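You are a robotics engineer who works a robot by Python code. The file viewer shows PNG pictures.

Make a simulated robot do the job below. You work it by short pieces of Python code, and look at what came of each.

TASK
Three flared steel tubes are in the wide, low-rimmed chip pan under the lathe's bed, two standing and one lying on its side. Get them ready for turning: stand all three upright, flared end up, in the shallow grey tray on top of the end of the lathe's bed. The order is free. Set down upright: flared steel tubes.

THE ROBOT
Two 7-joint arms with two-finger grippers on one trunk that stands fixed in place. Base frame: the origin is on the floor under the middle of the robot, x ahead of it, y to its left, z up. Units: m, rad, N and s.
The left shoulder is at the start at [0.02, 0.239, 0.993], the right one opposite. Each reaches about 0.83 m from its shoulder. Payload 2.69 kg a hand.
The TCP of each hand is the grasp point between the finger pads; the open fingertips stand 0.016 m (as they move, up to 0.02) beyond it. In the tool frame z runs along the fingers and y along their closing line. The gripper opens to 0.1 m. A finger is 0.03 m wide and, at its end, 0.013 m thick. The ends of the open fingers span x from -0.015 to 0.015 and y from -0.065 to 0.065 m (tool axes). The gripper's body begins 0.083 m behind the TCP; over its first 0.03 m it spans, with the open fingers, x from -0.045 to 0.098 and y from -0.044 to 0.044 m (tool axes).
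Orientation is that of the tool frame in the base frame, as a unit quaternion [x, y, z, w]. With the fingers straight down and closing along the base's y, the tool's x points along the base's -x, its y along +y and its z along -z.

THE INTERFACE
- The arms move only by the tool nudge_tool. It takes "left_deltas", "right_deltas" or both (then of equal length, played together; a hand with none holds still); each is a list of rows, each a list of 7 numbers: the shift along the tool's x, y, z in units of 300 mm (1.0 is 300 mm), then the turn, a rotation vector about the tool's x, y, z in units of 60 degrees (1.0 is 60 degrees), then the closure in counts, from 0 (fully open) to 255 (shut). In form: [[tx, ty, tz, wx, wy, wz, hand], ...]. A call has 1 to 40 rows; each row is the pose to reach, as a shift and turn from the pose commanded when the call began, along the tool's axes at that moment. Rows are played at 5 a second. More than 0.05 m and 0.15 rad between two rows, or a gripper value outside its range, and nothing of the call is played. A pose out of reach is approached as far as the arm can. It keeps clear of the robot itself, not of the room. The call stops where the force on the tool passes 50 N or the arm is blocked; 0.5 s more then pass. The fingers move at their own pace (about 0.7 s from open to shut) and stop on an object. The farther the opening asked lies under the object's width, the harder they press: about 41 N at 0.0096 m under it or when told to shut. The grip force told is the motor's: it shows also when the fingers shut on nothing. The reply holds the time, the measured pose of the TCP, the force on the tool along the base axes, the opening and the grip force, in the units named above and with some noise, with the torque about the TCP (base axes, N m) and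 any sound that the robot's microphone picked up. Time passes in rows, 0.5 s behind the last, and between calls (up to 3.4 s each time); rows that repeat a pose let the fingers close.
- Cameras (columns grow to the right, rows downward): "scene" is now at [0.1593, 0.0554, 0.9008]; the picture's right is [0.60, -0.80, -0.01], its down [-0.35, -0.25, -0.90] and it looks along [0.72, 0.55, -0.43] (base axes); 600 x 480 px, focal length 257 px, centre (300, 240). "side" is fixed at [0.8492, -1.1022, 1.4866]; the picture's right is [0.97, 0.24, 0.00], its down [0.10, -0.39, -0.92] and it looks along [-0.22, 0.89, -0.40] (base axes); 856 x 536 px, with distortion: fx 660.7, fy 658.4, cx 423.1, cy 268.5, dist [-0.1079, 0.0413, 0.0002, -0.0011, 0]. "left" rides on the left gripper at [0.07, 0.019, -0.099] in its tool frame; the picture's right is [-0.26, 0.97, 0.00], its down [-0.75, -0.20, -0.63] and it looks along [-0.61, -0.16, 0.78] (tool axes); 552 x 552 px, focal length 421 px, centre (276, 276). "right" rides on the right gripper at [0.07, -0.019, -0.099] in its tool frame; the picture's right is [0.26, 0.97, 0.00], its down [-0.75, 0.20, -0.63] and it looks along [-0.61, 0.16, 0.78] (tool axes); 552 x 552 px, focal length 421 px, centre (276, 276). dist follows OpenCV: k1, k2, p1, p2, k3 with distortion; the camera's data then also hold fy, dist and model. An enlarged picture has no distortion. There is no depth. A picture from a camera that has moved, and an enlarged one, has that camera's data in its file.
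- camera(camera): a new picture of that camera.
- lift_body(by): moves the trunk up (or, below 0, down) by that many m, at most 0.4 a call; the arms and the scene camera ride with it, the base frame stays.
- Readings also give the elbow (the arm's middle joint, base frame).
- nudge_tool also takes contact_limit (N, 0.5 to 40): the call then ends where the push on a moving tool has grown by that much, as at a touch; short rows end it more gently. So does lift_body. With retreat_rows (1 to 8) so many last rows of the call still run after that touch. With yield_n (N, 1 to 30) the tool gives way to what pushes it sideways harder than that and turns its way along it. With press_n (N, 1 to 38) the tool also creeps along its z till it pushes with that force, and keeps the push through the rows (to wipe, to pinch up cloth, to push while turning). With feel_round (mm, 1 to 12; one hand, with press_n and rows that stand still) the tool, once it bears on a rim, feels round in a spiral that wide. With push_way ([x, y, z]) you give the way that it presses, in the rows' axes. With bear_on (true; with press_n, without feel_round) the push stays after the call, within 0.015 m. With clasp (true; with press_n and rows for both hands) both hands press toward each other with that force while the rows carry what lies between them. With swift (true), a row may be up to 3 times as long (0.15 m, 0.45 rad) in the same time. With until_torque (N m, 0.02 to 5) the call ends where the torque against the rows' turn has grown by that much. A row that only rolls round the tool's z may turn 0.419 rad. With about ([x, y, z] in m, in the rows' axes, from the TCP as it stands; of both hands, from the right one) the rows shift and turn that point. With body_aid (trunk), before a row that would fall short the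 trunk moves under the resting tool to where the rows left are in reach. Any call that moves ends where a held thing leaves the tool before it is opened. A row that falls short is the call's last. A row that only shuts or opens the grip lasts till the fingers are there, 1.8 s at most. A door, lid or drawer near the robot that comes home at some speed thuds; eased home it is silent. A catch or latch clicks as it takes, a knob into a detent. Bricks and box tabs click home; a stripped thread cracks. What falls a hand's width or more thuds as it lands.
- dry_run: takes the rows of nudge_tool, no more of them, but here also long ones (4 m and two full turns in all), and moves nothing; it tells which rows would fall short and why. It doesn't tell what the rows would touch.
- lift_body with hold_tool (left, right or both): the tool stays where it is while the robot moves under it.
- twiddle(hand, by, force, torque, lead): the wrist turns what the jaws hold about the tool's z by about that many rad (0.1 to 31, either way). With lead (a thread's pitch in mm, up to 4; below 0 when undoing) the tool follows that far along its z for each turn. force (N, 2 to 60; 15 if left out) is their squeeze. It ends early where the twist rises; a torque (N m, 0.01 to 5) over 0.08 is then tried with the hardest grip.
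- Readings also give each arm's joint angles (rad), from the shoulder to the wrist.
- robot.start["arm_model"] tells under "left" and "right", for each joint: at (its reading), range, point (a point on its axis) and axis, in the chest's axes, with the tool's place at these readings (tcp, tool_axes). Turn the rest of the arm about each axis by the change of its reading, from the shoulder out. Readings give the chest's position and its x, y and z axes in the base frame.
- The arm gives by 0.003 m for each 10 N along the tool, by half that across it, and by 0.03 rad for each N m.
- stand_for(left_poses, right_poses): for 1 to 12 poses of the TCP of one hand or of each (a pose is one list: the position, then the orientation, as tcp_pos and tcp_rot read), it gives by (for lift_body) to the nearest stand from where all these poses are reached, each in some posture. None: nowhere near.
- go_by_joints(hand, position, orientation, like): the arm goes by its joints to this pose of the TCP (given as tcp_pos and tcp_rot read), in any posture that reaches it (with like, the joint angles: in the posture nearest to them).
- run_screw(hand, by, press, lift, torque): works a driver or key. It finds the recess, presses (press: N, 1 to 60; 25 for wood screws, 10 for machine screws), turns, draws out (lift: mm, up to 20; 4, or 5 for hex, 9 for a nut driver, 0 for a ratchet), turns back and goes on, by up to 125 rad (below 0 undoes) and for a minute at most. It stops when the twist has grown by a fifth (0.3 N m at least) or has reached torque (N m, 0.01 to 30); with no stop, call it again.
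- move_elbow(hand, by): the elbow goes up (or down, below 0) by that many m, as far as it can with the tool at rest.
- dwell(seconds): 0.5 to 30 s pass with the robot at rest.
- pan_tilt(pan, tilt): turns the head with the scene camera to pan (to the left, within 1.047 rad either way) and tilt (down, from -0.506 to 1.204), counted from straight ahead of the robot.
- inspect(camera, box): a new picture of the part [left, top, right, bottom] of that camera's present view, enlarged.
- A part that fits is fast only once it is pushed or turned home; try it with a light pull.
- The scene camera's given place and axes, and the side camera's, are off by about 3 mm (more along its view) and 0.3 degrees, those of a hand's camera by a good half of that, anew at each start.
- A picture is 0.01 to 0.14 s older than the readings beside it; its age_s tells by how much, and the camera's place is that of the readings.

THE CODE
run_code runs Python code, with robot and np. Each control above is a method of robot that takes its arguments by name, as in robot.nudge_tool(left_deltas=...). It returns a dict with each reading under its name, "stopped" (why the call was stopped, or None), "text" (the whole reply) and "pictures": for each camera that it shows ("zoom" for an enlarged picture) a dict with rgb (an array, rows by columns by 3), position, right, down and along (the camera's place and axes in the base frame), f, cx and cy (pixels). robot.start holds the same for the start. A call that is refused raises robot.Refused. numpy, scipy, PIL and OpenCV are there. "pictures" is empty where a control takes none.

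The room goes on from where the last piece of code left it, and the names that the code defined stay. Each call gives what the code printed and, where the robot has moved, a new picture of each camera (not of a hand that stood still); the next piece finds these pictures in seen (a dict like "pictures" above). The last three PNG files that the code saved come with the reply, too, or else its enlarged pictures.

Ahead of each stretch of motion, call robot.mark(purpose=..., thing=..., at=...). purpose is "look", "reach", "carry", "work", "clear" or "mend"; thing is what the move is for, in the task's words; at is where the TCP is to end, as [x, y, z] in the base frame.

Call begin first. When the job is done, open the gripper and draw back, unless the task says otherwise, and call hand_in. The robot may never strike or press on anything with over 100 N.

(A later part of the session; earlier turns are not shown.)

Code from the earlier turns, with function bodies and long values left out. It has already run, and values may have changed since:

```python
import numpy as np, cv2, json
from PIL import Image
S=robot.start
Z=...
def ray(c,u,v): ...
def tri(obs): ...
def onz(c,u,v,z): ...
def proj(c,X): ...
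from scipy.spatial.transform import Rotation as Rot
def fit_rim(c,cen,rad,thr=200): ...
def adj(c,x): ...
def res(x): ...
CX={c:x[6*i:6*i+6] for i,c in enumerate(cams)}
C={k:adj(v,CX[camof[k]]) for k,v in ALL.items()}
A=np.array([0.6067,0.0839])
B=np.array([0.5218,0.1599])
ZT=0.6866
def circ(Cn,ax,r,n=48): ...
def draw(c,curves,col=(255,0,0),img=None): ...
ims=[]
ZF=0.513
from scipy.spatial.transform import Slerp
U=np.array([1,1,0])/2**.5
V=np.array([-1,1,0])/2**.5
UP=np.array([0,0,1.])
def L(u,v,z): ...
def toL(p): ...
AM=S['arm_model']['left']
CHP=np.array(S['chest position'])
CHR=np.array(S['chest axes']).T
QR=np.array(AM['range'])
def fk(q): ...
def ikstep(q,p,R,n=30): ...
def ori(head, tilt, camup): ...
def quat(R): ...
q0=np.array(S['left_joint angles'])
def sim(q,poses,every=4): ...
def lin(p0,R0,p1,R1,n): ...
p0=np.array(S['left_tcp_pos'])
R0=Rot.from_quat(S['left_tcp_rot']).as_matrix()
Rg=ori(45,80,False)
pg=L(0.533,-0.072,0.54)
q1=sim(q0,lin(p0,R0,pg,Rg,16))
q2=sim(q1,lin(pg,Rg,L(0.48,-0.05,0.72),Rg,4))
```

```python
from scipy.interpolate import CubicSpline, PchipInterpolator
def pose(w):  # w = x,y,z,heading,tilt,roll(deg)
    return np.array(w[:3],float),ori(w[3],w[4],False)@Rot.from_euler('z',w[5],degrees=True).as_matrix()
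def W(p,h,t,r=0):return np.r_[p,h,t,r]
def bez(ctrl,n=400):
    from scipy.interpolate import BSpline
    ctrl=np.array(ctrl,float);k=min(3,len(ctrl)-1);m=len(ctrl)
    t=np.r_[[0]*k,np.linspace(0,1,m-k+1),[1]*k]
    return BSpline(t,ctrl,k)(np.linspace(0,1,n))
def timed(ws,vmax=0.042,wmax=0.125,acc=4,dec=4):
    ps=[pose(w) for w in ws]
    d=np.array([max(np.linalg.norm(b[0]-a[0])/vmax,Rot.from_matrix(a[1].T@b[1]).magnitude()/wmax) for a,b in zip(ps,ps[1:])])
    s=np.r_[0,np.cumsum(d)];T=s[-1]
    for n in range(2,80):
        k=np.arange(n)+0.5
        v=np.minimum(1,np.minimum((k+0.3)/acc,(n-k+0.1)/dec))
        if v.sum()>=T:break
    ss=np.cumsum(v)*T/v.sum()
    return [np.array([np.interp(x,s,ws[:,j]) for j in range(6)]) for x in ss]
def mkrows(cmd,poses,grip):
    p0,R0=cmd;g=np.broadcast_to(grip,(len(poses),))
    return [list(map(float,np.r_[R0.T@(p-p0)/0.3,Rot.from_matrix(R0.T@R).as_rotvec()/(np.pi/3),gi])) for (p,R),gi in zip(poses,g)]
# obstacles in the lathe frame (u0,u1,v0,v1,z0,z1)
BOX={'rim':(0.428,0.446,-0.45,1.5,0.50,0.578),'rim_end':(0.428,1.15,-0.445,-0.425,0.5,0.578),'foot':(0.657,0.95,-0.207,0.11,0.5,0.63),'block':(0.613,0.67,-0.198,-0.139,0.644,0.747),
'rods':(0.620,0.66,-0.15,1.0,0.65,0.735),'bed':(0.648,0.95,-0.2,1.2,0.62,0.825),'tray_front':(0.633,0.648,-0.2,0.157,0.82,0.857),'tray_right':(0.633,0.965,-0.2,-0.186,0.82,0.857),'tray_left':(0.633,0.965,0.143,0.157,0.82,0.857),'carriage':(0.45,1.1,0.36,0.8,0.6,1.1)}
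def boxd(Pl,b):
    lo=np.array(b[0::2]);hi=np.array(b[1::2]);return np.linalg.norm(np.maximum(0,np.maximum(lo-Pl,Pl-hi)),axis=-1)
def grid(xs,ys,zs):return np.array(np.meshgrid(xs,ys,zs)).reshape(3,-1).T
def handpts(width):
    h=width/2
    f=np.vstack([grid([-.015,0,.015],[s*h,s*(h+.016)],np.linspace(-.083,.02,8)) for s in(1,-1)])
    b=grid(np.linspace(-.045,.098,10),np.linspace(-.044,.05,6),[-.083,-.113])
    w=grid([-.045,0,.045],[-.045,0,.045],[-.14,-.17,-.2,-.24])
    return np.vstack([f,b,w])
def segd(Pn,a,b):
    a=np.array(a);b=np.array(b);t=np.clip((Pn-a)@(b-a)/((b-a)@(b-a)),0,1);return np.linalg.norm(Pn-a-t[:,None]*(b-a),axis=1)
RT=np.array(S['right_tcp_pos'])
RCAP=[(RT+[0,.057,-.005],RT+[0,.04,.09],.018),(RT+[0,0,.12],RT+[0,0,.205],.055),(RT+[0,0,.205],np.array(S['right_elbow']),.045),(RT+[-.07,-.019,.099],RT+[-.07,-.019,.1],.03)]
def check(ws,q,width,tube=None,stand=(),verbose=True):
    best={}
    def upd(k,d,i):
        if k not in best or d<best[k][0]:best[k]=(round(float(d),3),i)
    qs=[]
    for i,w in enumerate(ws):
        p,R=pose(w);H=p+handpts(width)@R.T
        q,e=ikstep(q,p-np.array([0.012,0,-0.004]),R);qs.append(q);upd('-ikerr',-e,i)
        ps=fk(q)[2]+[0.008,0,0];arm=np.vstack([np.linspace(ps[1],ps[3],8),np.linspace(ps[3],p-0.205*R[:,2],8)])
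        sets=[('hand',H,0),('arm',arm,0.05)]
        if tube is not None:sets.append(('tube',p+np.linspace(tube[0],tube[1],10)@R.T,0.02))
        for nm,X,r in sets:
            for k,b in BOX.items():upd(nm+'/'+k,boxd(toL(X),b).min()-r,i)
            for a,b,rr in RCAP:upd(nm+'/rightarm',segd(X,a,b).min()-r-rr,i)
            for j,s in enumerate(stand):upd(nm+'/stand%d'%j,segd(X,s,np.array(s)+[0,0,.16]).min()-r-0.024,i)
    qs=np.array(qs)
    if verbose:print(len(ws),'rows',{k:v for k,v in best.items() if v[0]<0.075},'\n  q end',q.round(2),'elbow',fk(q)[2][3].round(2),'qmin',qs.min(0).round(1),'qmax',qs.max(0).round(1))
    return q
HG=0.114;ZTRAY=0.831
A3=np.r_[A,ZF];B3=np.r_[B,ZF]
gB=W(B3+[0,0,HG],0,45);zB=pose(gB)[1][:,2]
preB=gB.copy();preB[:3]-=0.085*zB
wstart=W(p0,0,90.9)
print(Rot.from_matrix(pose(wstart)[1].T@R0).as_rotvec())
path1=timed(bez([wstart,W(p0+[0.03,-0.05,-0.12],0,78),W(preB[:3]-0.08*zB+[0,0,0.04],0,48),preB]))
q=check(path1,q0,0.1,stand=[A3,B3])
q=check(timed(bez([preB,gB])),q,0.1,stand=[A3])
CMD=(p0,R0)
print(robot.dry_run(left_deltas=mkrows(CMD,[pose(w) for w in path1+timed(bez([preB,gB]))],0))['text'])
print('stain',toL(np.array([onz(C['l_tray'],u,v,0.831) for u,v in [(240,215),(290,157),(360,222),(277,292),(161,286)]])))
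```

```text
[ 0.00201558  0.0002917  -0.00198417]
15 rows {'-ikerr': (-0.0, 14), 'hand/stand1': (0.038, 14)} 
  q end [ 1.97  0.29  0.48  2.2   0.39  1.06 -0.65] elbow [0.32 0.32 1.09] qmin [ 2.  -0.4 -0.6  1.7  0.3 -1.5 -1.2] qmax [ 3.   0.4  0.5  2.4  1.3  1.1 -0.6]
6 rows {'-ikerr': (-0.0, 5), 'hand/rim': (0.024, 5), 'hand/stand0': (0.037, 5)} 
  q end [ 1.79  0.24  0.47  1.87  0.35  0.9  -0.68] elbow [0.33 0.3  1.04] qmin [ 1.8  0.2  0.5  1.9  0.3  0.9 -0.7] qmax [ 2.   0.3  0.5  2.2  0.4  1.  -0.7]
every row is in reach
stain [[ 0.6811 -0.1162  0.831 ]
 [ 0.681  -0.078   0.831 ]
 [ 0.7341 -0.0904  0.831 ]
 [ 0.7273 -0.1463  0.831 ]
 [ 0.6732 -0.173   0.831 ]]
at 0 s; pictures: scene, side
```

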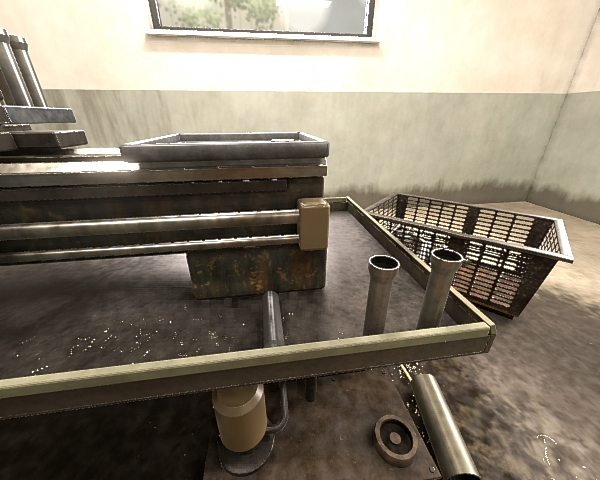

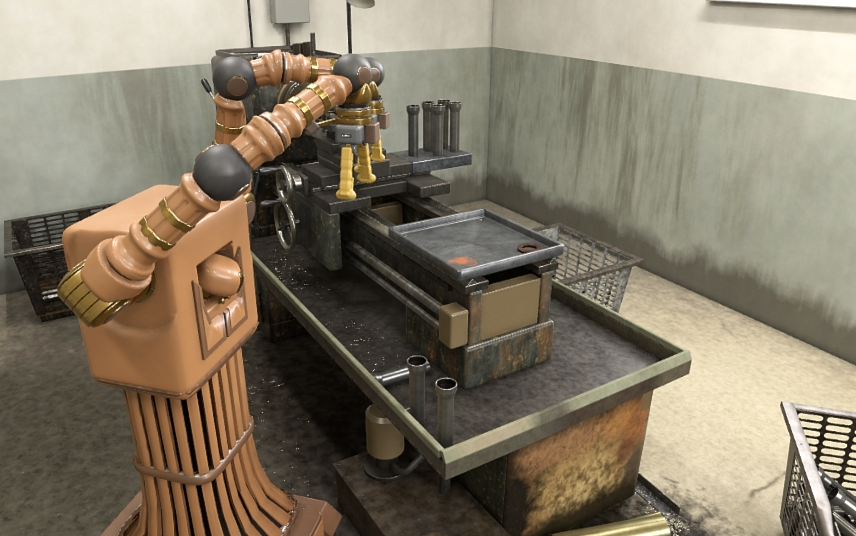

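```python
def rep(r):
    p=np.array(r['left_tcp_pos']);R=Rot.from_quat(r['left_tcp_rot']).as_matrix()
    print('stopped',r['stopped'],'| t',r['clock'],'| tcp',p,'L',toL(p),'| err',(p-CMD[0]).round(4),Rot.from_matrix(R@CMD[1].T).as_rotvec().round(4))
    print('  F',r['left_force'],'T',r['left_ft_torque'],'w',r['left_gripper_width'],'fg',r['left_finger_force'],'q',r['left_joint angles'],'elbow',r['left_elbow'],'chest',r.get('chest position'))
def go(ws,grip,**kw):
    global CMD,last,WCUR
    poses=[pose(w) for w in ws]
    r=robot.nudge_tool(left_deltas=mkrows(CMD,poses,grip),**kw)
    CMD=poses[-1];WCUR=np.array(ws[-1]);last=r;rep(r);return r
robot.mark(purpose='reach',thing='nearer standing flared steel tube',at=[float(a) for a in gB[:3]])
r=go(path1,0)
print(r['text'])
```

```text
stopped None | t 4.2 | tcp [0.4607 0.1568 0.6879] L [ 0.4366 -0.2149  0.6879] | err [-0.001  -0.0031  0.0008] [-0.0008  0.0032  0.0018]
  F [0.8, -0.2, 0.4] T [0.01, 0.01, 0.01] w 0.0998 fg 0.0 q [2.014, 0.201, 0.422, 2.211, 0.379, 1.045, -0.532] elbow [0.3185, 0.2903, 1.1056] chest [0.0173, 0.0003, 0.9923]
clock: 4.2
left_tcp_pos: [0.4607, 0.1568, 0.6879]
left_tcp_rot: [-0.001, 0.924, 0.0, 0.381]
left_force: [0.8, -0.2, 0.4]
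left_ft_torque: [0.01, 0.01, 0.01]
left_gripper_width: 0.0998
left_finger_force: 0.0
left_joint angles: [2.014, 0.201, 0.422, 2.211, 0.379, 1.045, -0.532]
left_elbow: [0.3185, 0.2903, 1.1056]
right_tcp_pos: [0.4295, 0.055, 1.1343]
right_tcp_rot: [0.0, 1.0, -0.003, 0.0]
right_force: [0.5, 0.5, 0.3]
right_ft_torque: [-0.05, 0.0, -0.01]
right_gripper_width: 0.1
right_finger_force: 0.1
right_joint angles: [2.314, -0.161, 1.564, 0.733, 2.18, 2.0, -2.117]
right_elbow: [0.2509, -0.1605, 1.2061]
left joints allow a turn about the tool's z of: [1.222, -5.411]
trunk travel left (down, up): [-0.22, 0.47]
chest position: [0.0173, 0.0003, 0.9923]
chest axes: [[0.9999, 0.0002, -0.0173], [-0.0002, 1.0, 0.0], [0.0173, 0.0001, 0.9999]]
head pan, tilt: [0.644, 0.428]
at 4 s; pictures: scene, left, side
```

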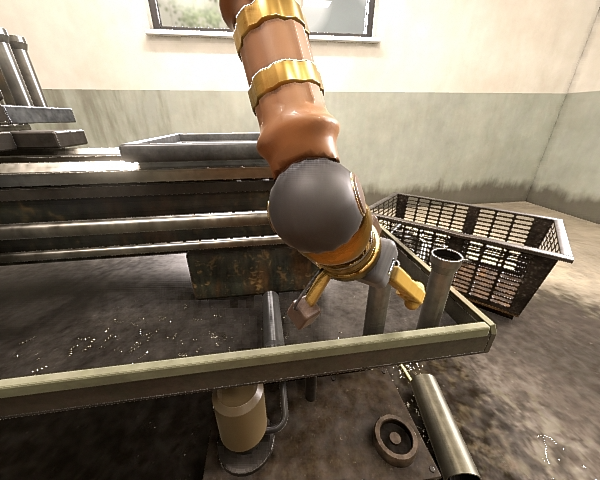

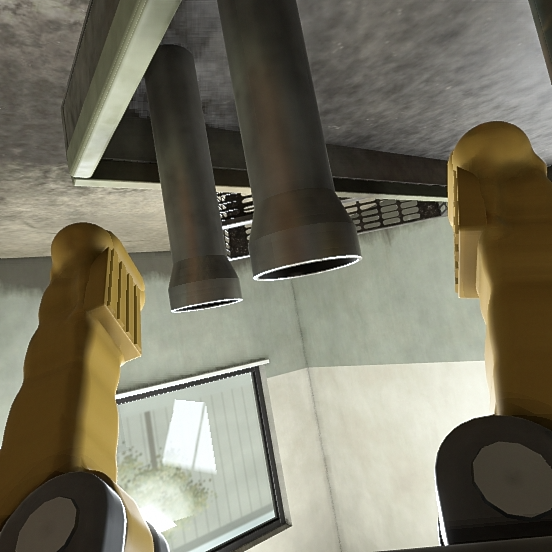

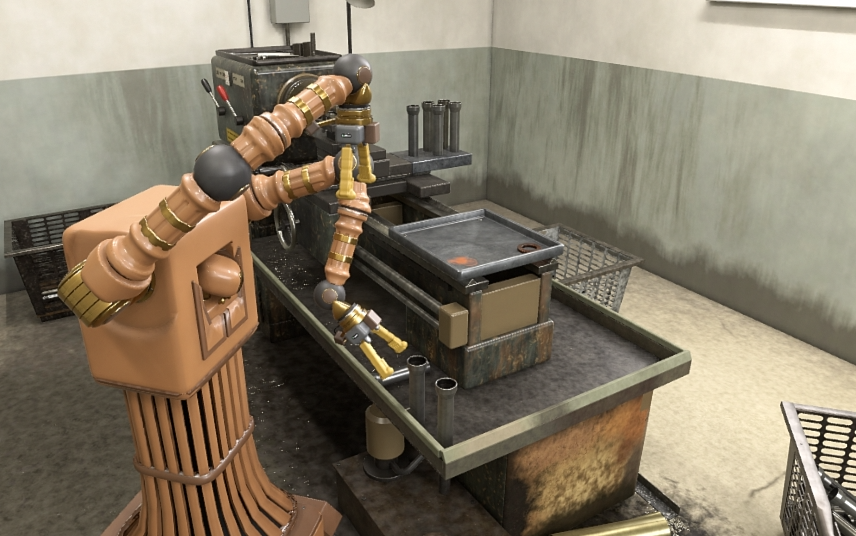

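```python
def tubecurves(bot,ax,Ln=0.174):
    ax=np.array(ax,float);ax/=np.linalg.norm(ax);bot=np.array(bot)
    return [circ(bot+ax*h,ax,r) for h,r in[(0,.0178),(0.06,.0178),(0.114,.0178),(Ln-.03,.0178),(Ln-.015,.0237),(Ln,.0237)]]
cl=seen['left'];print({k:v for k,v in cl.items() if k!='rgb'})
zz=robot.inspect(camera='left',box=[100,0,420,320])['pictures']['zoom'];Z['l_preB']=zz
im=draw(zz,tubecurves(A3,UP)+tubecurves(B3,UP))
Image.fromarray(np.hstack([im,np.clip((zz['rgb']/255.)**0.6*255,0,255).astype(np.uint8)])).save('o1.png')
```

```text
{'position': array([0.3416, 0.176 , 0.707 ]), 'right': array([0.1801, 0.9671, 0.1799]), 'down': array([ 0.089 , -0.1982,  0.9761]), 'along': array([ 0.9796, -0.1597, -0.1218]), 'f': 421.2, 'cx': 276.0, 'cy': 276.0, 'age_s': 0.033}
at 4 s; pictures: o1.png
```

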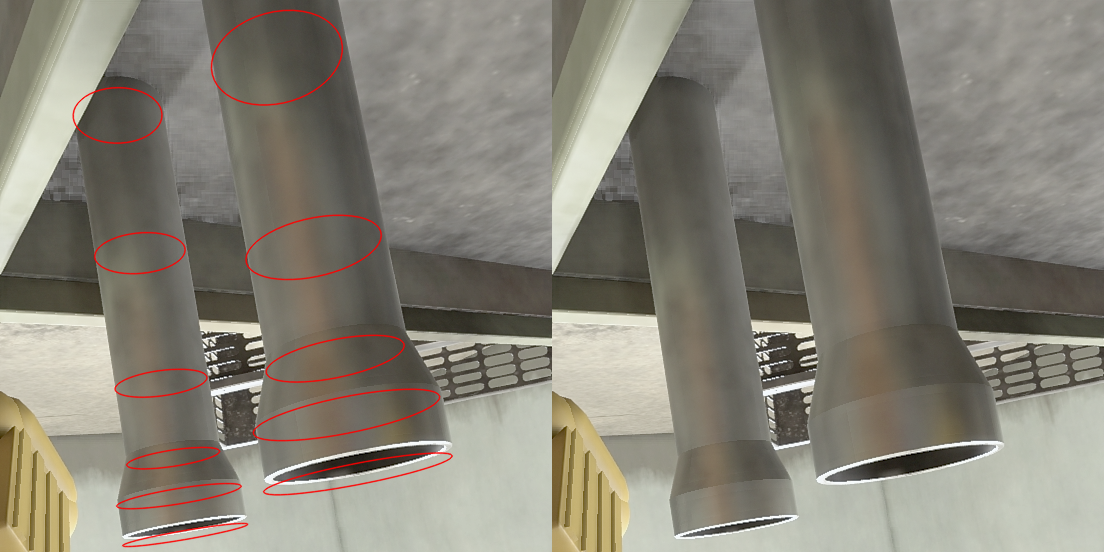

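```python
ZF=0.510;A3=np.r_[A,ZF];B3=np.r_[B,ZF];LEN=0.175
def sync(r=None,rot=0.5):
    global CMD
    r=r or last
    Rm=Rot.from_quat(r['left_tcp_rot']).as_matrix()
    dR=Rot.from_rotvec(rot*Rot.from_matrix(Rm@CMD[1].T).as_rotvec()).as_matrix()
    CMD=(np.array(r['left_tcp_pos']),dR@CMD[1])
sync(rot=0.8)
gB=W(B3+[0,0,HG],0,45)
st=WCUR.copy();st[:3]=CMD[0]
pth=timed(bez([st,preB*0.5+gB*0.5,gB]),vmax=0.028,acc=2,dec=3)
n=len(pth)
grip=[0]*(n-2)+[30,70]+[255]
r=go(pth+[gB],grip)
print(r['text'])
```

```text
stopped None | t 6.7 | tcp [0.5225 0.1616 0.6226] L [ 0.4837 -0.2552  0.6226] | err [ 0.0007  0.0017 -0.0014] [ 0.0031 -0.0005 -0.0074]
  F [-0.5, -0.1, 0.9] T [0.05, -0.01, 0.01] w 0.0342 fg 41.2 q [1.826, 0.168, 0.387, 1.878, 0.316, 0.89, -0.555] elbow [0.3381, 0.2823, 1.0474] chest [0.0173, 0.0003, 0.9923]
clock: 6.7
left_tcp_pos: [0.5225, 0.1616, 0.6226]
left_tcp_rot: [0.004, 0.924, 0.0, 0.383]
left_force: [-0.5, -0.1, 0.9]
left_ft_torque: [0.05, -0.01, 0.01]
left_gripper_width: 0.0342
left_finger_force: 41.2
left_joint angles: [1.826, 0.168, 0.387, 1.878, 0.316, 0.89, -0.555]
left_elbow: [0.3381, 0.2823, 1.0474]
right_tcp_pos: [0.4296, 0.055, 1.1343]
right_tcp_rot: [0.0, 1.0, -0.003, 0.0]
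right_force: [-0.3, 0.3, 0.4]
right_ft_torque: [-0.04, -0.02, 0.0]
right_gripper_width: 0.1
right_finger_force: 0.0
right_joint angles: [2.314, -0.161, 1.564, 0.733, 2.18, 2.0, -2.117]
right_elbow: [0.2509, -0.1605, 1.2061]
left joints allow a turn about the tool's z of: [1.396, -5.411]
trunk travel left (down, up): [-0.22, 0.47]
chest position: [0.0173, 0.0003, 0.9923]
chest axes: [[0.9998, 0.0001, -0.0174], [-0.0001, 1.0, -0.0001], [0.0174, 0.0001, 0.9998]]
head pan, tilt: [0.644, 0.428]
at 7 s; pictures: scene, left, side
```

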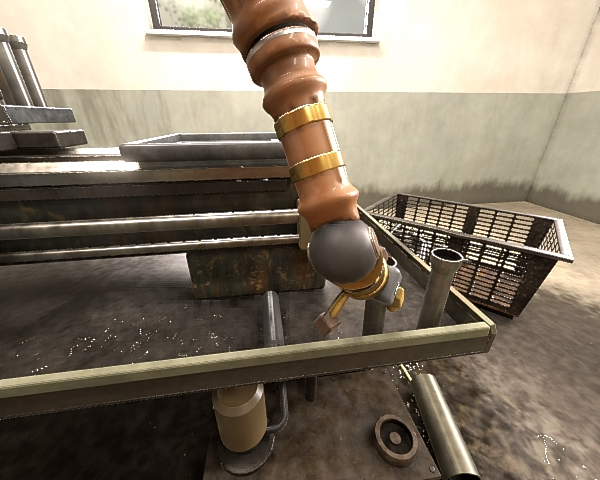

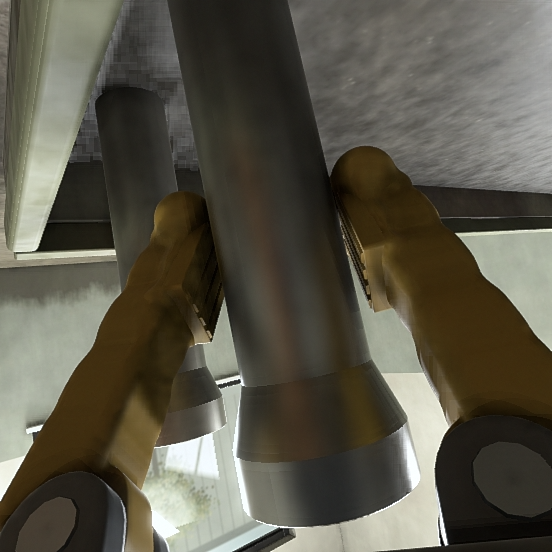

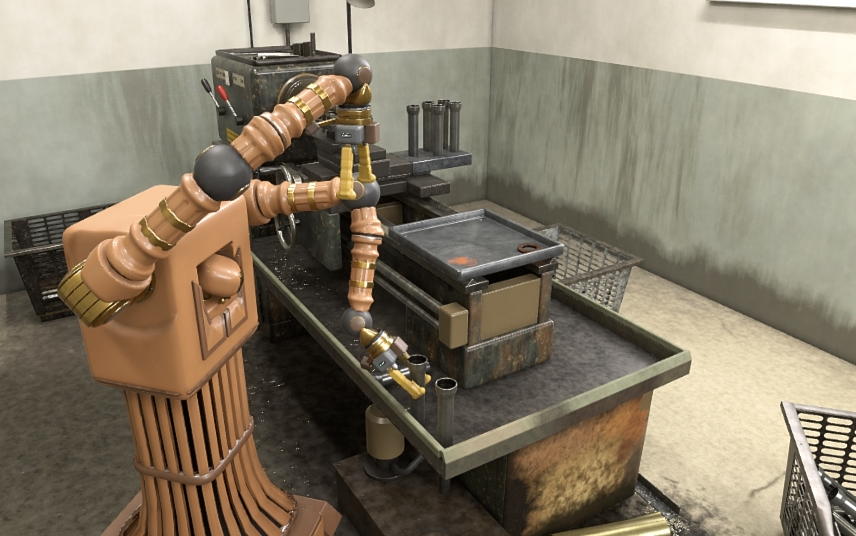

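```python
def tube_in_tool(w,hg):
    R=pose(w)[1];return (R.T@(-hg*UP),R.T@((LEN-hg)*UP))
hgB=last['left_tcp_pos'][2]-ZF
PB=L(0.785,-0.02,ZTRAY);PA=L(0.785,-0.12,ZTRAY);PC=L(0.785,0.08,ZTRAY)
hovB=W(PB+[0,0,hgB+0.014],33,45)
carryB=timed(bez([gB,W(gB[:3]+[0,0,0.09],0,45),W(L(0.50,-0.18,0.95),10,45),W(L(0.58,-0.09,1.035),22,45),W(L(0.765,-0.025,1.03),32,45),W(hovB[:3]+[0,0,0.035],33,45),hovB]))
q=check(carryB,np.array(last['left_joint angles']),0.035,tube=tube_in_tool(gB,hgB),stand=[A3])
print(robot.dry_run(left_deltas=mkrows(CMD,[pose(w) for w in carryB],255))['text'])
print(np.array([np.r_[toL(w[:3]),w[3:]] for w in carryB]).round(3))
```

```text
21 rows {'-ikerr': (-0.0, 20), 'hand/rim': (0.033, 0), 'hand/rightarm': (0.066, 8), 'hand/stand0': (0.05, 0), 'tube/rim': (0.016, 0), 'tube/bed': (0.0, 20), 'tube/tray_front': (0.037, 13), 'tube/stand0': (0.07, 0)} 
  q end [ 2.65  0.91  0.3   1.55  1.47  0.83 -2.04] elbow [0.14 0.49 1.16] qmin [ 1.8  0.   0.1  1.5  0.3  0.2 -2.1] qmax [ 2.9  0.9  0.5  2.2  1.6  1.  -0.6]
every row is in reach
[[ 4.8200e-01 -2.5600e-01  6.3200e-01  1.4000e-02  4.5000e+01  0.0000e+00]
 [ 4.8200e-01 -2.5500e-01  6.5100e-01  1.3400e-01  4.5000e+01  0.0000e+00]
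 [ 4.8300e-01 -2.5200e-01  6.7900e-01  5.3000e-01  4.5000e+01  0.0000e+00]
 [ 4.8500e-01 -2.4500e-01  7.1800e-01  1.3870e+00  4.5000e+01  0.0000e+00]
 [ 4.8800e-01 -2.3600e-01  7.5800e-01  2.6000e+00  4.5000e+01  0.0000e+00]
 [ 4.9100e-01 -2.2500e-01  7.9700e-01  4.0740e+00  4.5000e+01  0.0000e+00]
 [ 4.9600e-01 -2.1200e-01  8.3600e-01  5.7760e+00  4.5000e+01  0.0000e+00]
 [ 5.0200e-01 -1.9800e-01  8.7400e-01  7.6960e+00  4.5000e+01  0.0000e+00]
 [ 5.1000e-01 -1.8100e-01  9.1100e-01  9.8480e+00  4.5000e+01  0.0000e+00]
 [ 5.2100e-01 -1.6300e-01  9.4600e-01  1.2284e+01  4.5000e+01  0.0000e+00]
 [ 5.3800e-01 -1.4200e-01  9.7700e-01  1.5063e+01  4.5000e+01  0.0000e+00]
 [ 5.6100e-01 -1.2000e-01  1.0020e+00  1.8127e+01  4.5000e+01  0.0000e+00]
 [ 5.9200e-01 -9.8000e-02  1.0180e+00  2.1174e+01  4.5000e+01  0.0000e+00]
 [ 6.2700e-01 -7.9000e-02  1.0260e+00  2.3912e+01  4.5000e+01  0.0000e+00]
 [ 6.6500e-01 -6.2000e-02  1.0300e+00  2.6362e+01  4.5000e+01  0.0000e+00]
 [ 7.0300e-01 -4.7000e-02  1.0280e+00  2.8605e+01  4.5000e+01  0.0000e+00]
 [ 7.4100e-01 -3.4000e-02  1.0210e+00  3.0686e+01  4.5000e+01  0.0000e+00]
 [ 7.7200e-01 -2.4000e-02  1.0040e+00  3.2312e+01  4.5000e+01  0.0000e+00]
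 [ 7.8300e-01 -2.0000e-02  9.8000e-01  3.2901e+01  4.5000e+01  0.0000e+00]
 [ 7.8500e-01 -2.0000e-02  9.6400e-01  3.2994e+01  4.5000e+01  0.0000e+00]
 [ 7.8500e-01 -2.0000e-02  9.5800e-01  3.3000e+01  4.5000e+01  0.0000e+00]]
at 7 s; pictures: scene, side
```

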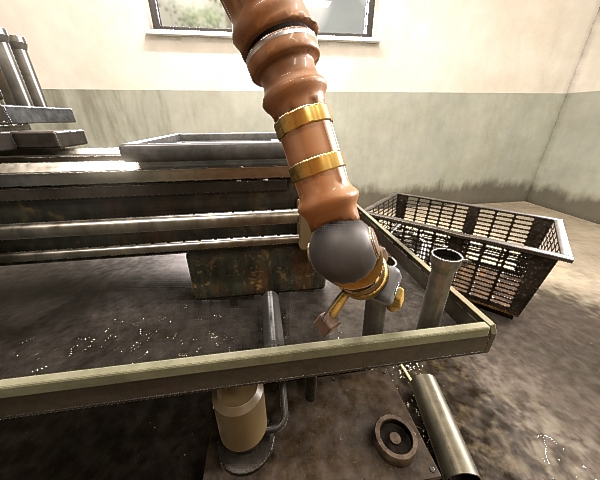

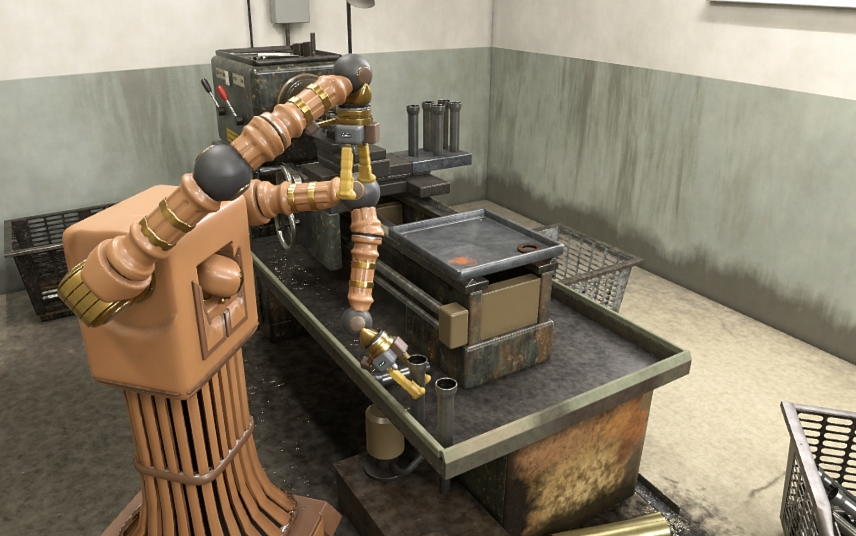

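```python
robot.mark(purpose='carry',thing='first flared steel tube, to the grey tray',at=[float(a) for a in PB+[0,0,hgB]])
r=go(carryB,255)
pm=np.array(r['left_tcp_pos'])
zs=robot.inspect(camera='side',box=[410,140,550,280])['pictures']['zoom']
zc=robot.inspect(camera='scene',box=[170,50,330,180])['pictures']['zoom']
ims=[draw(adj(z,CX[k]),tubecurves(pm-[0,0,hgB],UP,LEN)) for z,k in((zs,'side'),(zc,'scene'))]
Image.fromarray(ims[0]).save('o1.png');Image.fromarray(ims[1]).save('o2.png')
```

```text
stopped None | t 12.1 | tcp [0.5691 0.5423 0.9576] L [ 0.7859 -0.019   0.9576] | err [-0.0001  0.0014  0.    ] [ 0.0003  0.002  -0.0004]
  F [0.0, 0.6, -3.0] T [0.02, -0.02, -0.02] w 0.0342 fg 41.2 q [2.499, 0.061, -0.67, 1.573, 0.974, -0.305, -0.709] elbow [0.2312, 0.277, 1.235] chest [0.0175, 0.0005, 0.9925]
at 12 s; pictures: scene, left, side, o1.png, o2.png
```

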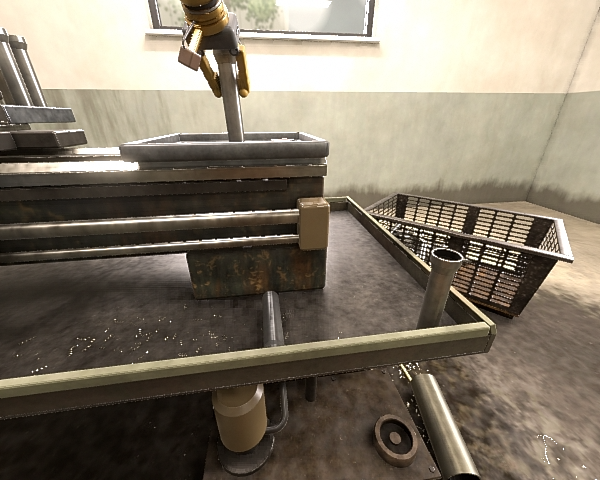

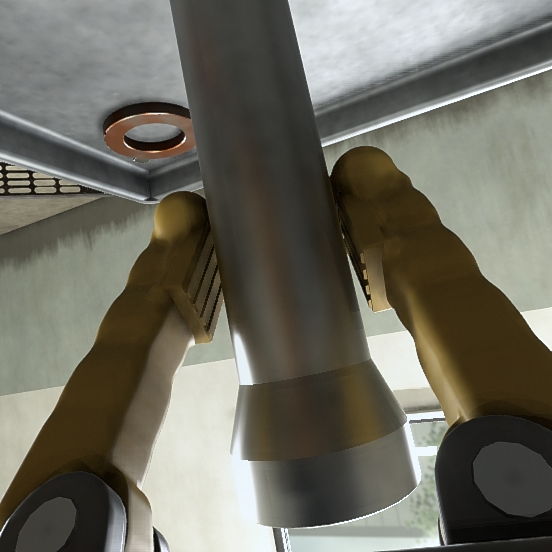

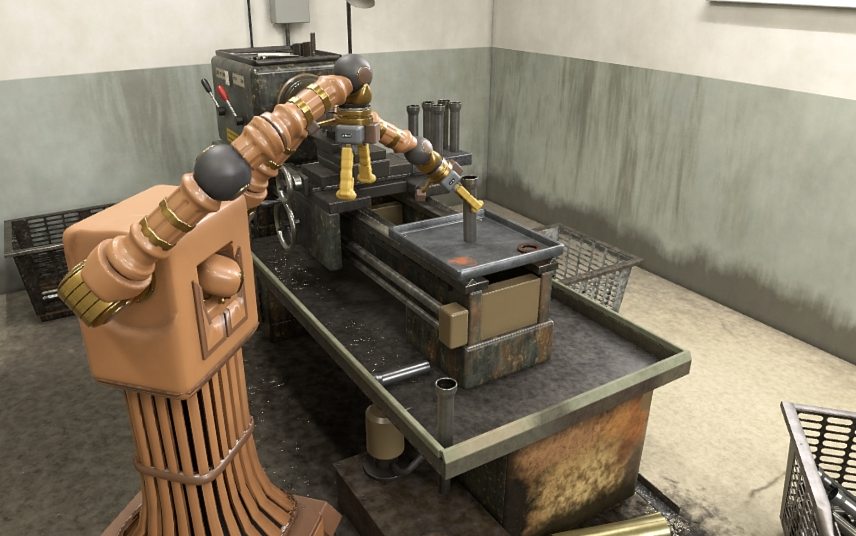

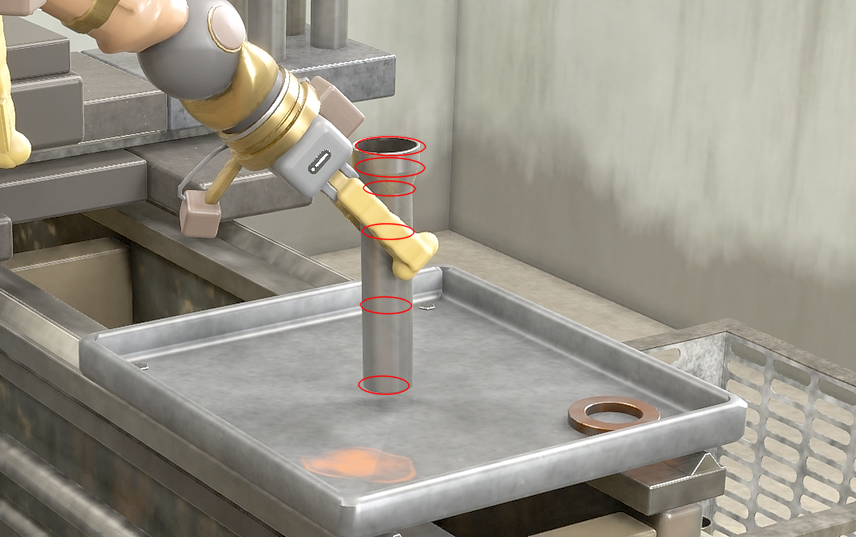

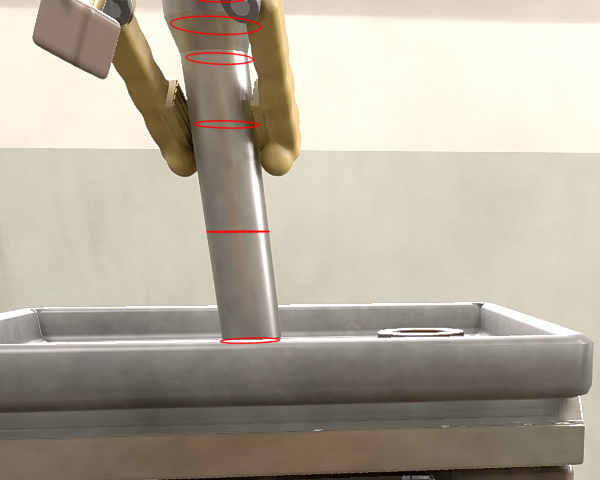

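```python
dn=[W(hovB[:3]-[0,0,d],33,t) for d,t in [(0.005,45.5),(0.009,46),(0.012,46),(0.0145,46),(0.017,46),(0.0195,46),(0.022,46)]]
r=go(dn,255,contact_limit=4)
print(r['text'][:600])
```

```text
stopped stopped in row 7 (left hand): the force on the tool changed by as much as was asked; the commanded pose now lies on the row's line, as far along as the tool got | t 13.9 | tcp [0.5686 0.5423 0.9432] L [ 0.7855 -0.0186  0.9432] | err [-0.0006  0.0014  0.0076] [ 0.0111 -0.0076 -0.0015]
  F [0.9, 1.3, -0.8] T [0.04, -0.02, 0.0] w 0.0342 fg 41.4 q [2.491, 0.082, -0.644, 1.583, 0.972, -0.276, -0.721] elbow [0.2335, 0.2833, 1.2326] chest [0.0173, 0.0003, 0.9924]
clock: 13.9
left_tcp_pos: [0.5686, 0.5423, 0.9432]
left_tcp_rot: [-0.261, 0.887, 0.11, 0.364]
left_force: [0.9, 1.3, -0.8]
left_ft_torque: [0.04, -0.02, 0.0]
left_gripper_width: 0.0342
left_finger_force: 41.4
left_joint angles: [2.491, 0.082, -0.644, 1.583, 0.972, -0.276, -0.721]
left_elbow: [0.2335, 0.2833, 1.2326]
right_tcp_pos: [0.4297, 0.0549, 1.1342]
right_tcp_rot: [0.0, 1.0, -0.003, 0.0]
right_force: [0.0, -0.4, -0.1]
right_ft_torque: [-0.02, -0.01, -0.02]
right_gripper_width: 0.1
right_finger_force: 0.1
right_joint angles: [2.314, -0.161, 1.564, 0.733, 2.178, 1.998, -2.117]
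right_elbow:
at 14 s; pictures: scene, left, side
```

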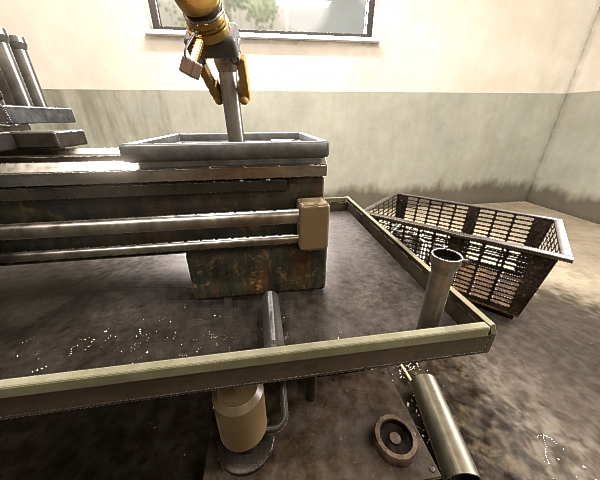

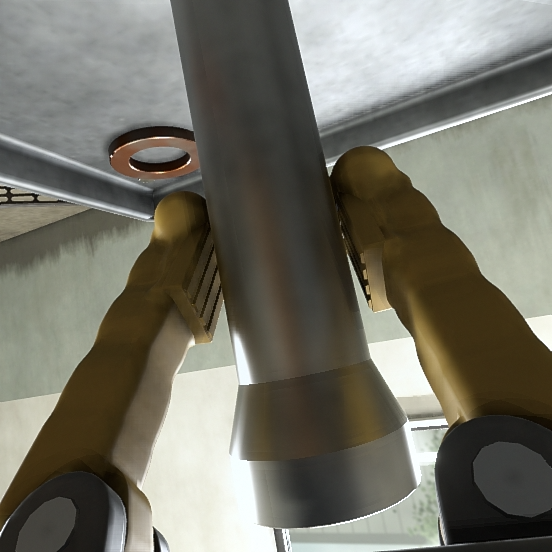

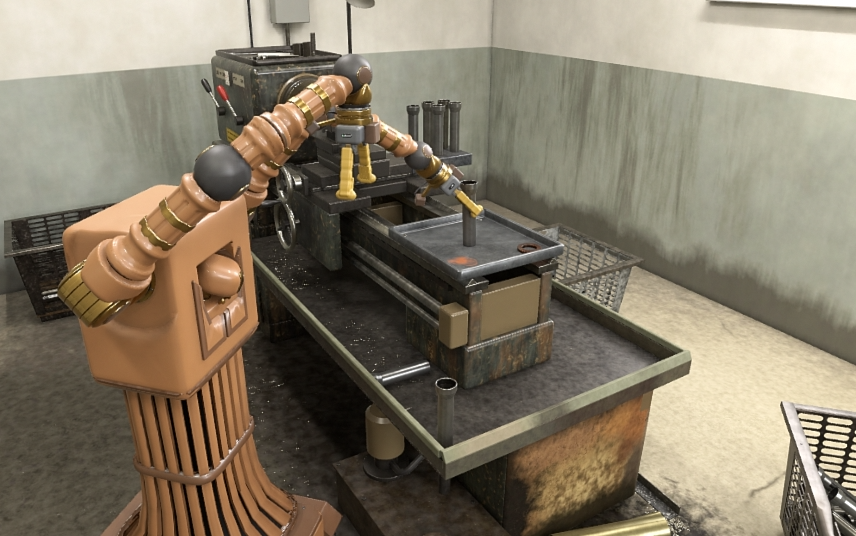

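```python
sync(rot=0.5)
cur=W(CMD[0],33,45.6);zt=pose(cur)[1][:,2]
SB=np.r_[CMD[0][:2],ZTRAY]
backB=W(cur[:3]-0.10*zt+[0,0,-0.015],33,45)
clearB=timed(bez([cur,backB]),vmax=0.035,acc=2.5,dec=1.5)
gA=W(A3+[0,0,HG],-10,45);zA=pose(gA)[1][:,2]
preA=gA.copy();preA[:3]-=0.085*zA
reachA=timed(bez([backB,W(L(0.60,0.0,1.01),28,45),W(L(0.50,-0.12,0.93),10,45),W(preA[:3]-0.075*zA+[0,0.01,0.02],-8,45),preA]),acc=2)
q=np.array(last['left_joint angles'])
q=check(clearB,q,0.1,stand=[SB]);q=check(reachA,q,0.1,stand=[SB,A3]);q=check(timed(bez([preA,gA])),q,0.1)
print(robot.dry_run(left_deltas=mkrows(CMD,[pose(w) for w in clearB+reachA+timed(bez([preA,gA]))],0))['text'])
print(np.array([np.r_[toL(w[:3]),w[3:]] for w in clearB+reachA]).round(3).tolist())
```

```text
5 rows {'-ikerr': (-0.0, 4), 'hand/stand0': (0.026, 0)} 
  q end [ 2.69 -0.07 -0.69  1.81  0.95 -0.33 -0.71] elbow [0.18 0.23 1.27] qmin [ 2.5 -0.1 -0.7  1.6  1.  -0.3 -0.7] qmax [ 2.7  0.1 -0.7  1.8  1.  -0.3 -0.7]
17 rows {'-ikerr': (-0.029, 16), 'hand/stand0': (0.053, 0), 'hand/stand1': (0.038, 16), 'arm/rightarm': (0.057, 13)} 
  q end [ 2.09 -0.39 -0.04  1.82  2.86 -0.53 -2.63] elbow [0.29 0.12 1.12] qmin [ 2.1 -0.4 -0.7  1.8  1.  -0.6 -2.6] qmax [ 2.9 -0.1  0.   2.4  2.9 -0.2 -0.7]
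6 rows {'-ikerr': (-0.029, 0), 'hand/rim': (0.021, 5), 'hand/rim_end': (0.026, 5), 'arm/rightarm': (0.057, 2)} 
  q end [ 1.82 -0.39 -0.13  1.43  2.86 -0.39 -2.6 ] elbow [0.32 0.12 1.04] qmin [ 1.8 -0.4 -0.1  1.4  2.9 -0.5 -2.6] qmax [ 2.1 -0.4 -0.   1.8  2.9 -0.4 -2.6]
left hand would fall short: row 12, 15, 16, 17, 18, 19, 20, 21, 22, 23, 24, 25, 26, 27, 28 (row 12: the arm would meet the robot's body; short by 0.008 m and 0.017 rad; another posture of the arm reaches the last pose; with body_aid the robot looks for a place from which the rows are in reach)
[[0.779, -0.017, 0.948, 33.0, 45.544, 0.0], [0.765, -0.014, 0.96, 33.0, 45.419, 0.0], [0.745, -0.01, 0.977, 33.0, 45.244, 0.0], [0.725, -0.006, 0.993, 33.0, 45.07, 0.0], [0.717, -0.004, 1.0, 33.0, 45.0, 0.0], [0.701, -0.004, 1.001, 32.259, 45.0, 0.0], [0.664, -0.007, 1.001, 30.211, 45.0, 0.0], [0.625, -0.017, 0.995, 27.268, 45.0, 0.0], [0.59, -0.035, 0.984, 23.73, 45.0, 0.0], [0.562, -0.058, 0.967, 19.894, 45.0, 0.0], [0.538, -0.084, 0.946, 16.025, 45.0, 0.0], [0.518, -0.111, 0.922, 12.253, 45.0, 0.0], [0.501, -0.138, 0.897, 8.625, 45.0, 0.0], [0.486, -0.165, 0.87, 5.155, 45.0, 0.0], [0.472, -0.191, 0.843, 1.862, 45.0, 0.0], [0.461, -0.218, 0.814, -1.22, 45.0, 0.0], [0.452, -0.244, 0.784, -4.04, 45.0, 0.0], [0.447, -0.27, 0.752, -6.519, 45.0, 0.0], [0.447, -0.292, 0.723, -8.358, 45.0, 0.0], [0.449, -0.308, 0.702, -9.382, 45.0, 0.0], [0.452, -0.317, 0.689, -9.857, 45.0, 0.0], [0.454, -0.32, 0.684, -10.0, 45.0, 0.0]]
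at 14 s; pictures: scene, side
```

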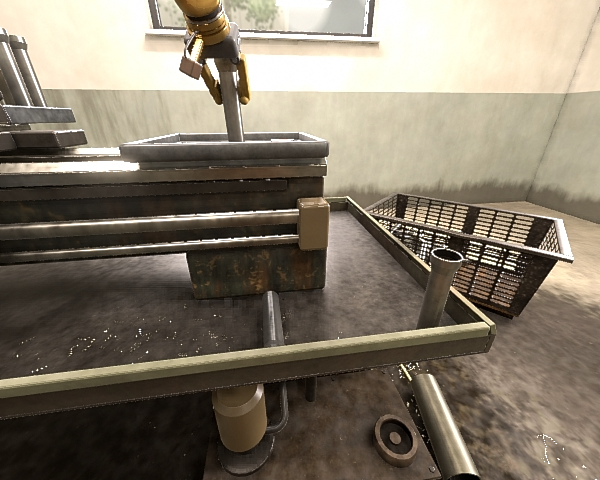

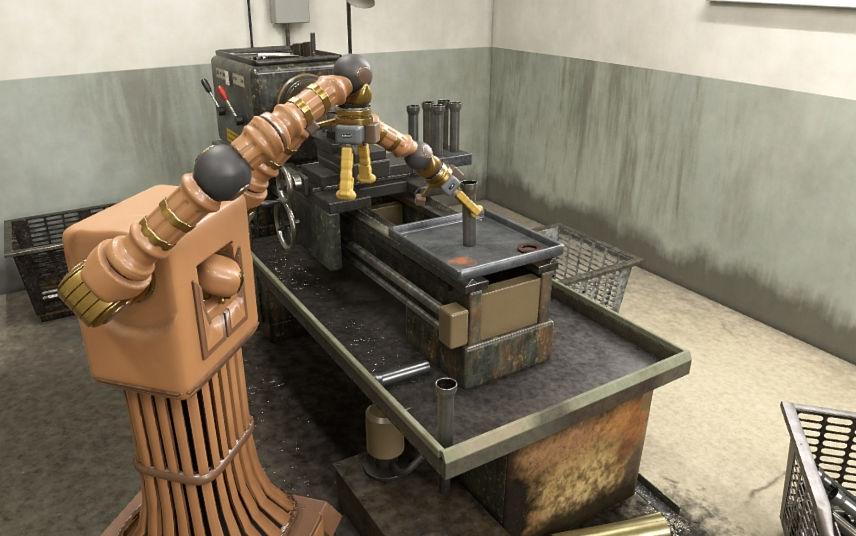

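```python
def mk_reachA(h1,t1,h2,t2,hA,tA,v1=0.0,u2=0.5,v2=-0.12,z2=0.93):
    g=W(A3+[0,0,HG],hA,tA);z=pose(g)[1][:,2];pre=g.copy();pre[:3]-=0.085*z
    return g,pre,timed(bez([backB,W(L(0.60,v1,1.01),h1,t1),W(L(u2,v2,z2),h2,t2),W(pre[:3]-0.075*z+[0,0.01,0.02],hA+1,tA),pre]),acc=2)
for par in [(20,45,-5,45,-15,45),(10,45,-15,45,-20,45),(28,35,10,35,-10,45),(20,35,0,35,-15,45),(15,38,-10,38,-20,45),(28,45,5,45,-10,45,0.0,0.50,-0.08,0.88),(20,40,-5,40,-15,45,0.0,0.52,-0.08,0.88),(10,40,-20,40,-25,45)]:
    g,pre,pt=mk_reachA(*par)
    print(par,robot.dry_run(left_deltas=mkrows(CMD,[pose(w) for w in clearB+pt+timed(bez([pre,g]))],0))['text'][:260])
    q=check(clearB+pt+timed(bez([pre,g])),np.array(last['left_joint angles']),0.1,stand=[SB])
```

```text
(20, 45, -5, 45, -15, 45) left hand would fall short: row 17, 18, 19, 20, 21, 22, 23, 24, 25, 26, 27, 28 (row 17: the arm would meet the robot's body; short by 0.006 m and 0.0 rad; another posture of the arm reaches the last pose; with body_aid the robot looks for a place from which th
28 rows {'-ikerr': (-0.018, 22), 'hand/rim': (0.021, 27), 'hand/rim_end': (0.029, 27), 'hand/tray_front': (0.074, 12), 'hand/stand0': (0.026, 0), 'arm/rightarm': (0.056, 23)} 
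  q end [ 1.82 -0.39 -0.14  1.44  2.8  -0.43 -2.61] elbow [0.32 0.12 1.04] qmin [ 1.8 -0.4 -0.7  1.4  0.9 -0.6 -2.6] qmax [ 3.   0.1 -0.   2.4  2.8 -0.2 -0.7]
(10, 45, -15, 45, -20, 45) every row is in reach
28 rows {'-ikerr': (-0.0, 27), 'hand/rim': (0.021, 27), 'hand/rim_end': (0.032, 27), 'hand/tray_front': (0.069, 12), 'hand/stand0': (0.026, 0), 'arm/rightarm': (0.056, 23)} 
  q end [ 1.82 -0.37 -0.12  1.46  2.81 -0.48 -2.71] elbow [0.32 0.12 1.04] qmin [ 1.8 -0.4 -0.7  1.5  0.9 -0.7 -2.7] qmax [ 3.   0.1 -0.1  2.4  2.8 -0.2 -0.7]
(28, 35, 10, 35, -10, 45) every row is in reach
28 rows {'-ikerr': (-0.033, 21), 'hand/rim': (0.021, 27), 'hand/rim_end': (0.026, 27), 'hand/stand0': (0.026, 0), 'arm/rightarm': (0.055, 24)} 
  q end [ 1.82 -0.37 -0.12  1.42  2.84 -0.38 -2.6 ] elbow [0.32 0.13 1.04] qmin [ 1.8 -0.4 -0.7  1.4  1.  -0.6 -2.6] qmax [ 2.9  0.1 -0.   2.5  2.8 -0.1 -0.7]
(20, 35, 0, 35, -15, 45) every row is in reach
28 rows {'-ikerr': (-0.017, 20), 'hand/rim': (0.021, 27), 'hand/rim_end': (0.029, 27), 'hand/stand0': (0.026, 0), 'arm/rightarm': (0.055, 23)} 
  q end [ 1.82 -0.38 -0.12  1.44  2.83 -0.43 -2.65] elbow [0.32 0.12 1.04] qmin [ 1.8 -0.4 -0.7  1.4  1.  -0.7 -2.7] qmax [ 3.   0.1 -0.   2.5  2.8 -0.1 -0.7]
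(15, 38, -10, 38, -20, 45) every row is in reach
28 rows {'-ikerr': (-0.0, 27), 'hand/rim': (0.021, 27), 'hand/rim_end': (0.032, 27), 'hand/tray_front': (0.071, 12), 'hand/stand0': (0.026, 0), 'arm/rightarm': (0.056, 17)} 
  q end [ 1.82 -0.37 -0.11  1.46  2.81 -0.48 -2.71] elbow [0.32 0.13 1.04] qmin [ 1.8 -0.4 -0.7  1.5  1.  -0.8 -2.7] qmax [ 3.   0.1 -0.1  2.4  2.8 -0.1 -0.7]
(28, 45, 5, 45, -10, 45, 0.0, 0.5, -0.08, 0.88) left hand would fall short: row 16, 17, 18, 19, 20, 21, 22, 23, 24, 25, 26, 27, 28 (row 16: the arm would meet the robot's body; short by 0.038 m and 0.052 rad; another posture of the arm reaches the last pose; with body_aid the robot looks for a place from wh
28 rows {'-ikerr': (-0.034, 20), 'hand/rim': (0.021, 27), 'hand/rim_end': (0.026, 27), 'hand/tray_front': (0.067, 11), 'hand/stand0': (0.026, 0), 'arm/rightarm': (0.057, 18)} 
  q end [ 1.82 -0.4  -0.15  1.42  2.8  -0.38 -2.53] elbow [0.32 0.12 1.04] qmin [ 1.8 -0.4 -0.7  1.4  1.  -0.6 -2.6] qmax [ 3.   0.1 -0.   2.5  2.8 -0.1 -0.7]
(20, 40, -5, 40, -15, 45, 0.0, 0.52, -0.08, 0.88) left hand would fall short: row 17, 18, 19, 20, 21, 22, 23, 24, 25, 26, 27, 28 (row 17: the arm would meet the robot's body; short by 0.006 m and 0.0 rad; another posture of the arm reaches the last pose; with body_aid the robot looks for a place from which th
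28 rows {'-ikerr': (-0.017, 21), 'hand/rim': (0.021, 27), 'hand/rim_end': (0.029, 27), 'hand/tray_front': (0.054, 11), 'hand/stand0': (0.026, 0), 'arm/rightarm': (0.054, 23)} 
  q end [ 1.82 -0.37 -0.11  1.44  2.84 -0.43 -2.68] elbow [0.32 0.13 1.04] qmin [ 1.8 -0.4 -0.7  1.4  1.  -0.8 -2.7] qmax [ 2.9  0.1 -0.   2.5  2.8 -0.1 -0.7]
(10, 40, -20, 40, -25, 45) every row is in reach
28 rows {'-ikerr': (-0.0, 27), 'hand/rim': (0.021, 27), 'hand/rim_end': (0.036, 27), 'hand/tray_front': (0.065, 12), 'hand/stand0': (0.026, 0), 'arm/rightarm': (0.055, 23)} 
  q end [ 1.81 -0.37 -0.15  1.45  2.64 -0.52 -2.61] elbow [0.32 0.13 1.04] qmin [ 1.8 -0.4 -0.7  1.4  0.9 -0.8 -2.6] qmax [ 2.9  0.1 -0.1  2.4  2.7 -0.2 -0.7]
at 14 s; pictures: scene, side
```

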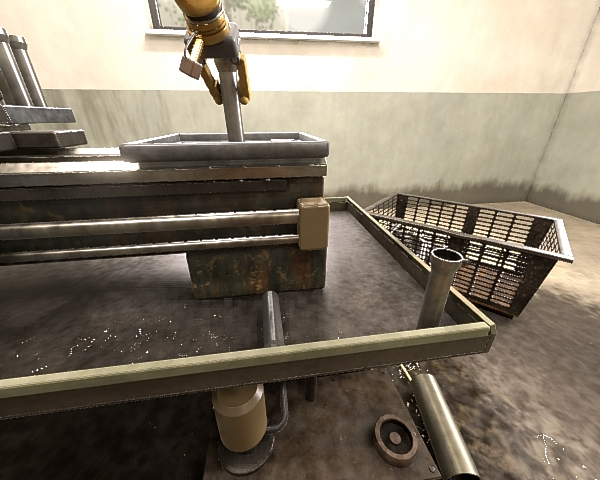

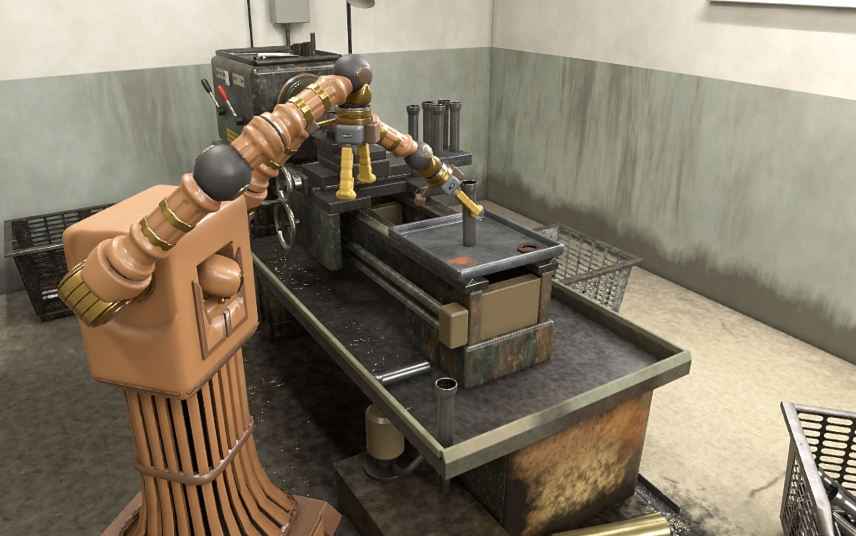

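```python
def dry(ws,g=0,n=330):
    return robot.dry_run(left_deltas=mkrows(CMD,[pose(w) for w in ws],g))['text'][:n]
d=robot.dry_run(left_deltas=mkrows(CMD,[pose(w) for w in clearB],0));print({k:v for k,v in d.items() if k!='pictures'})
for par in [(10,45,-15,45,-20,45),(28,35,10,35,-10,45),(28,35,10,30,-10,45),(20,35,0,35,-15,45),(20,30,0,30,-10,45),(15,38,-10,38,-20,45),(28,33,12,33,-5,40),(28,33,10,33,-10,38)]:
    g,pre,pt=mk_reachA(*par)
    roll=[pre+[0,0,0,0,0,a] for a in (8,16,24,32,40,48,56,64,72,80,88,96)]
    print(par,len(clearB+pt),dry(clearB+pt+roll))
```

```text
{'stopped': None, 'text': 'every row is in reach', 'every row is in reach': ''}
(10, 45, -15, 45, -20, 45) 22 left hand would fall short: row 24, 25, 26, 27, 28, 29, 30, 31, 32, 33, 34 (row 24: the arm would meet the robot's body; short by 0.0 m and 0.122 rad; another posture of the arm reaches the last pose; with body_aid the robot looks for a place from which the rows are in reach)
(28, 35, 10, 35, -10, 45) 22 every row is in reach
(28, 35, 10, 30, -10, 45) 22 every row is in reach
(20, 35, 0, 35, -15, 45) 22 every row is in reach
(20, 30, 0, 30, -10, 45) 22 every row is in reach
(15, 38, -10, 38, -20, 45) 22 left hand would fall short: row 24, 25, 26, 27, 28, 29, 30, 31, 32, 33, 34 (row 24: the arm would meet the robot's body; short by 0.0 m and 0.122 rad; another posture of the arm reaches the last pose; with body_aid the robot looks for a place from which the rows are in reach)
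(28, 33, 12, 33, -5, 40) 22 every row is in reach
(28, 33, 10, 33, -10, 38) 22 every row is in reach
at 14 s; pictures: scene, side
```

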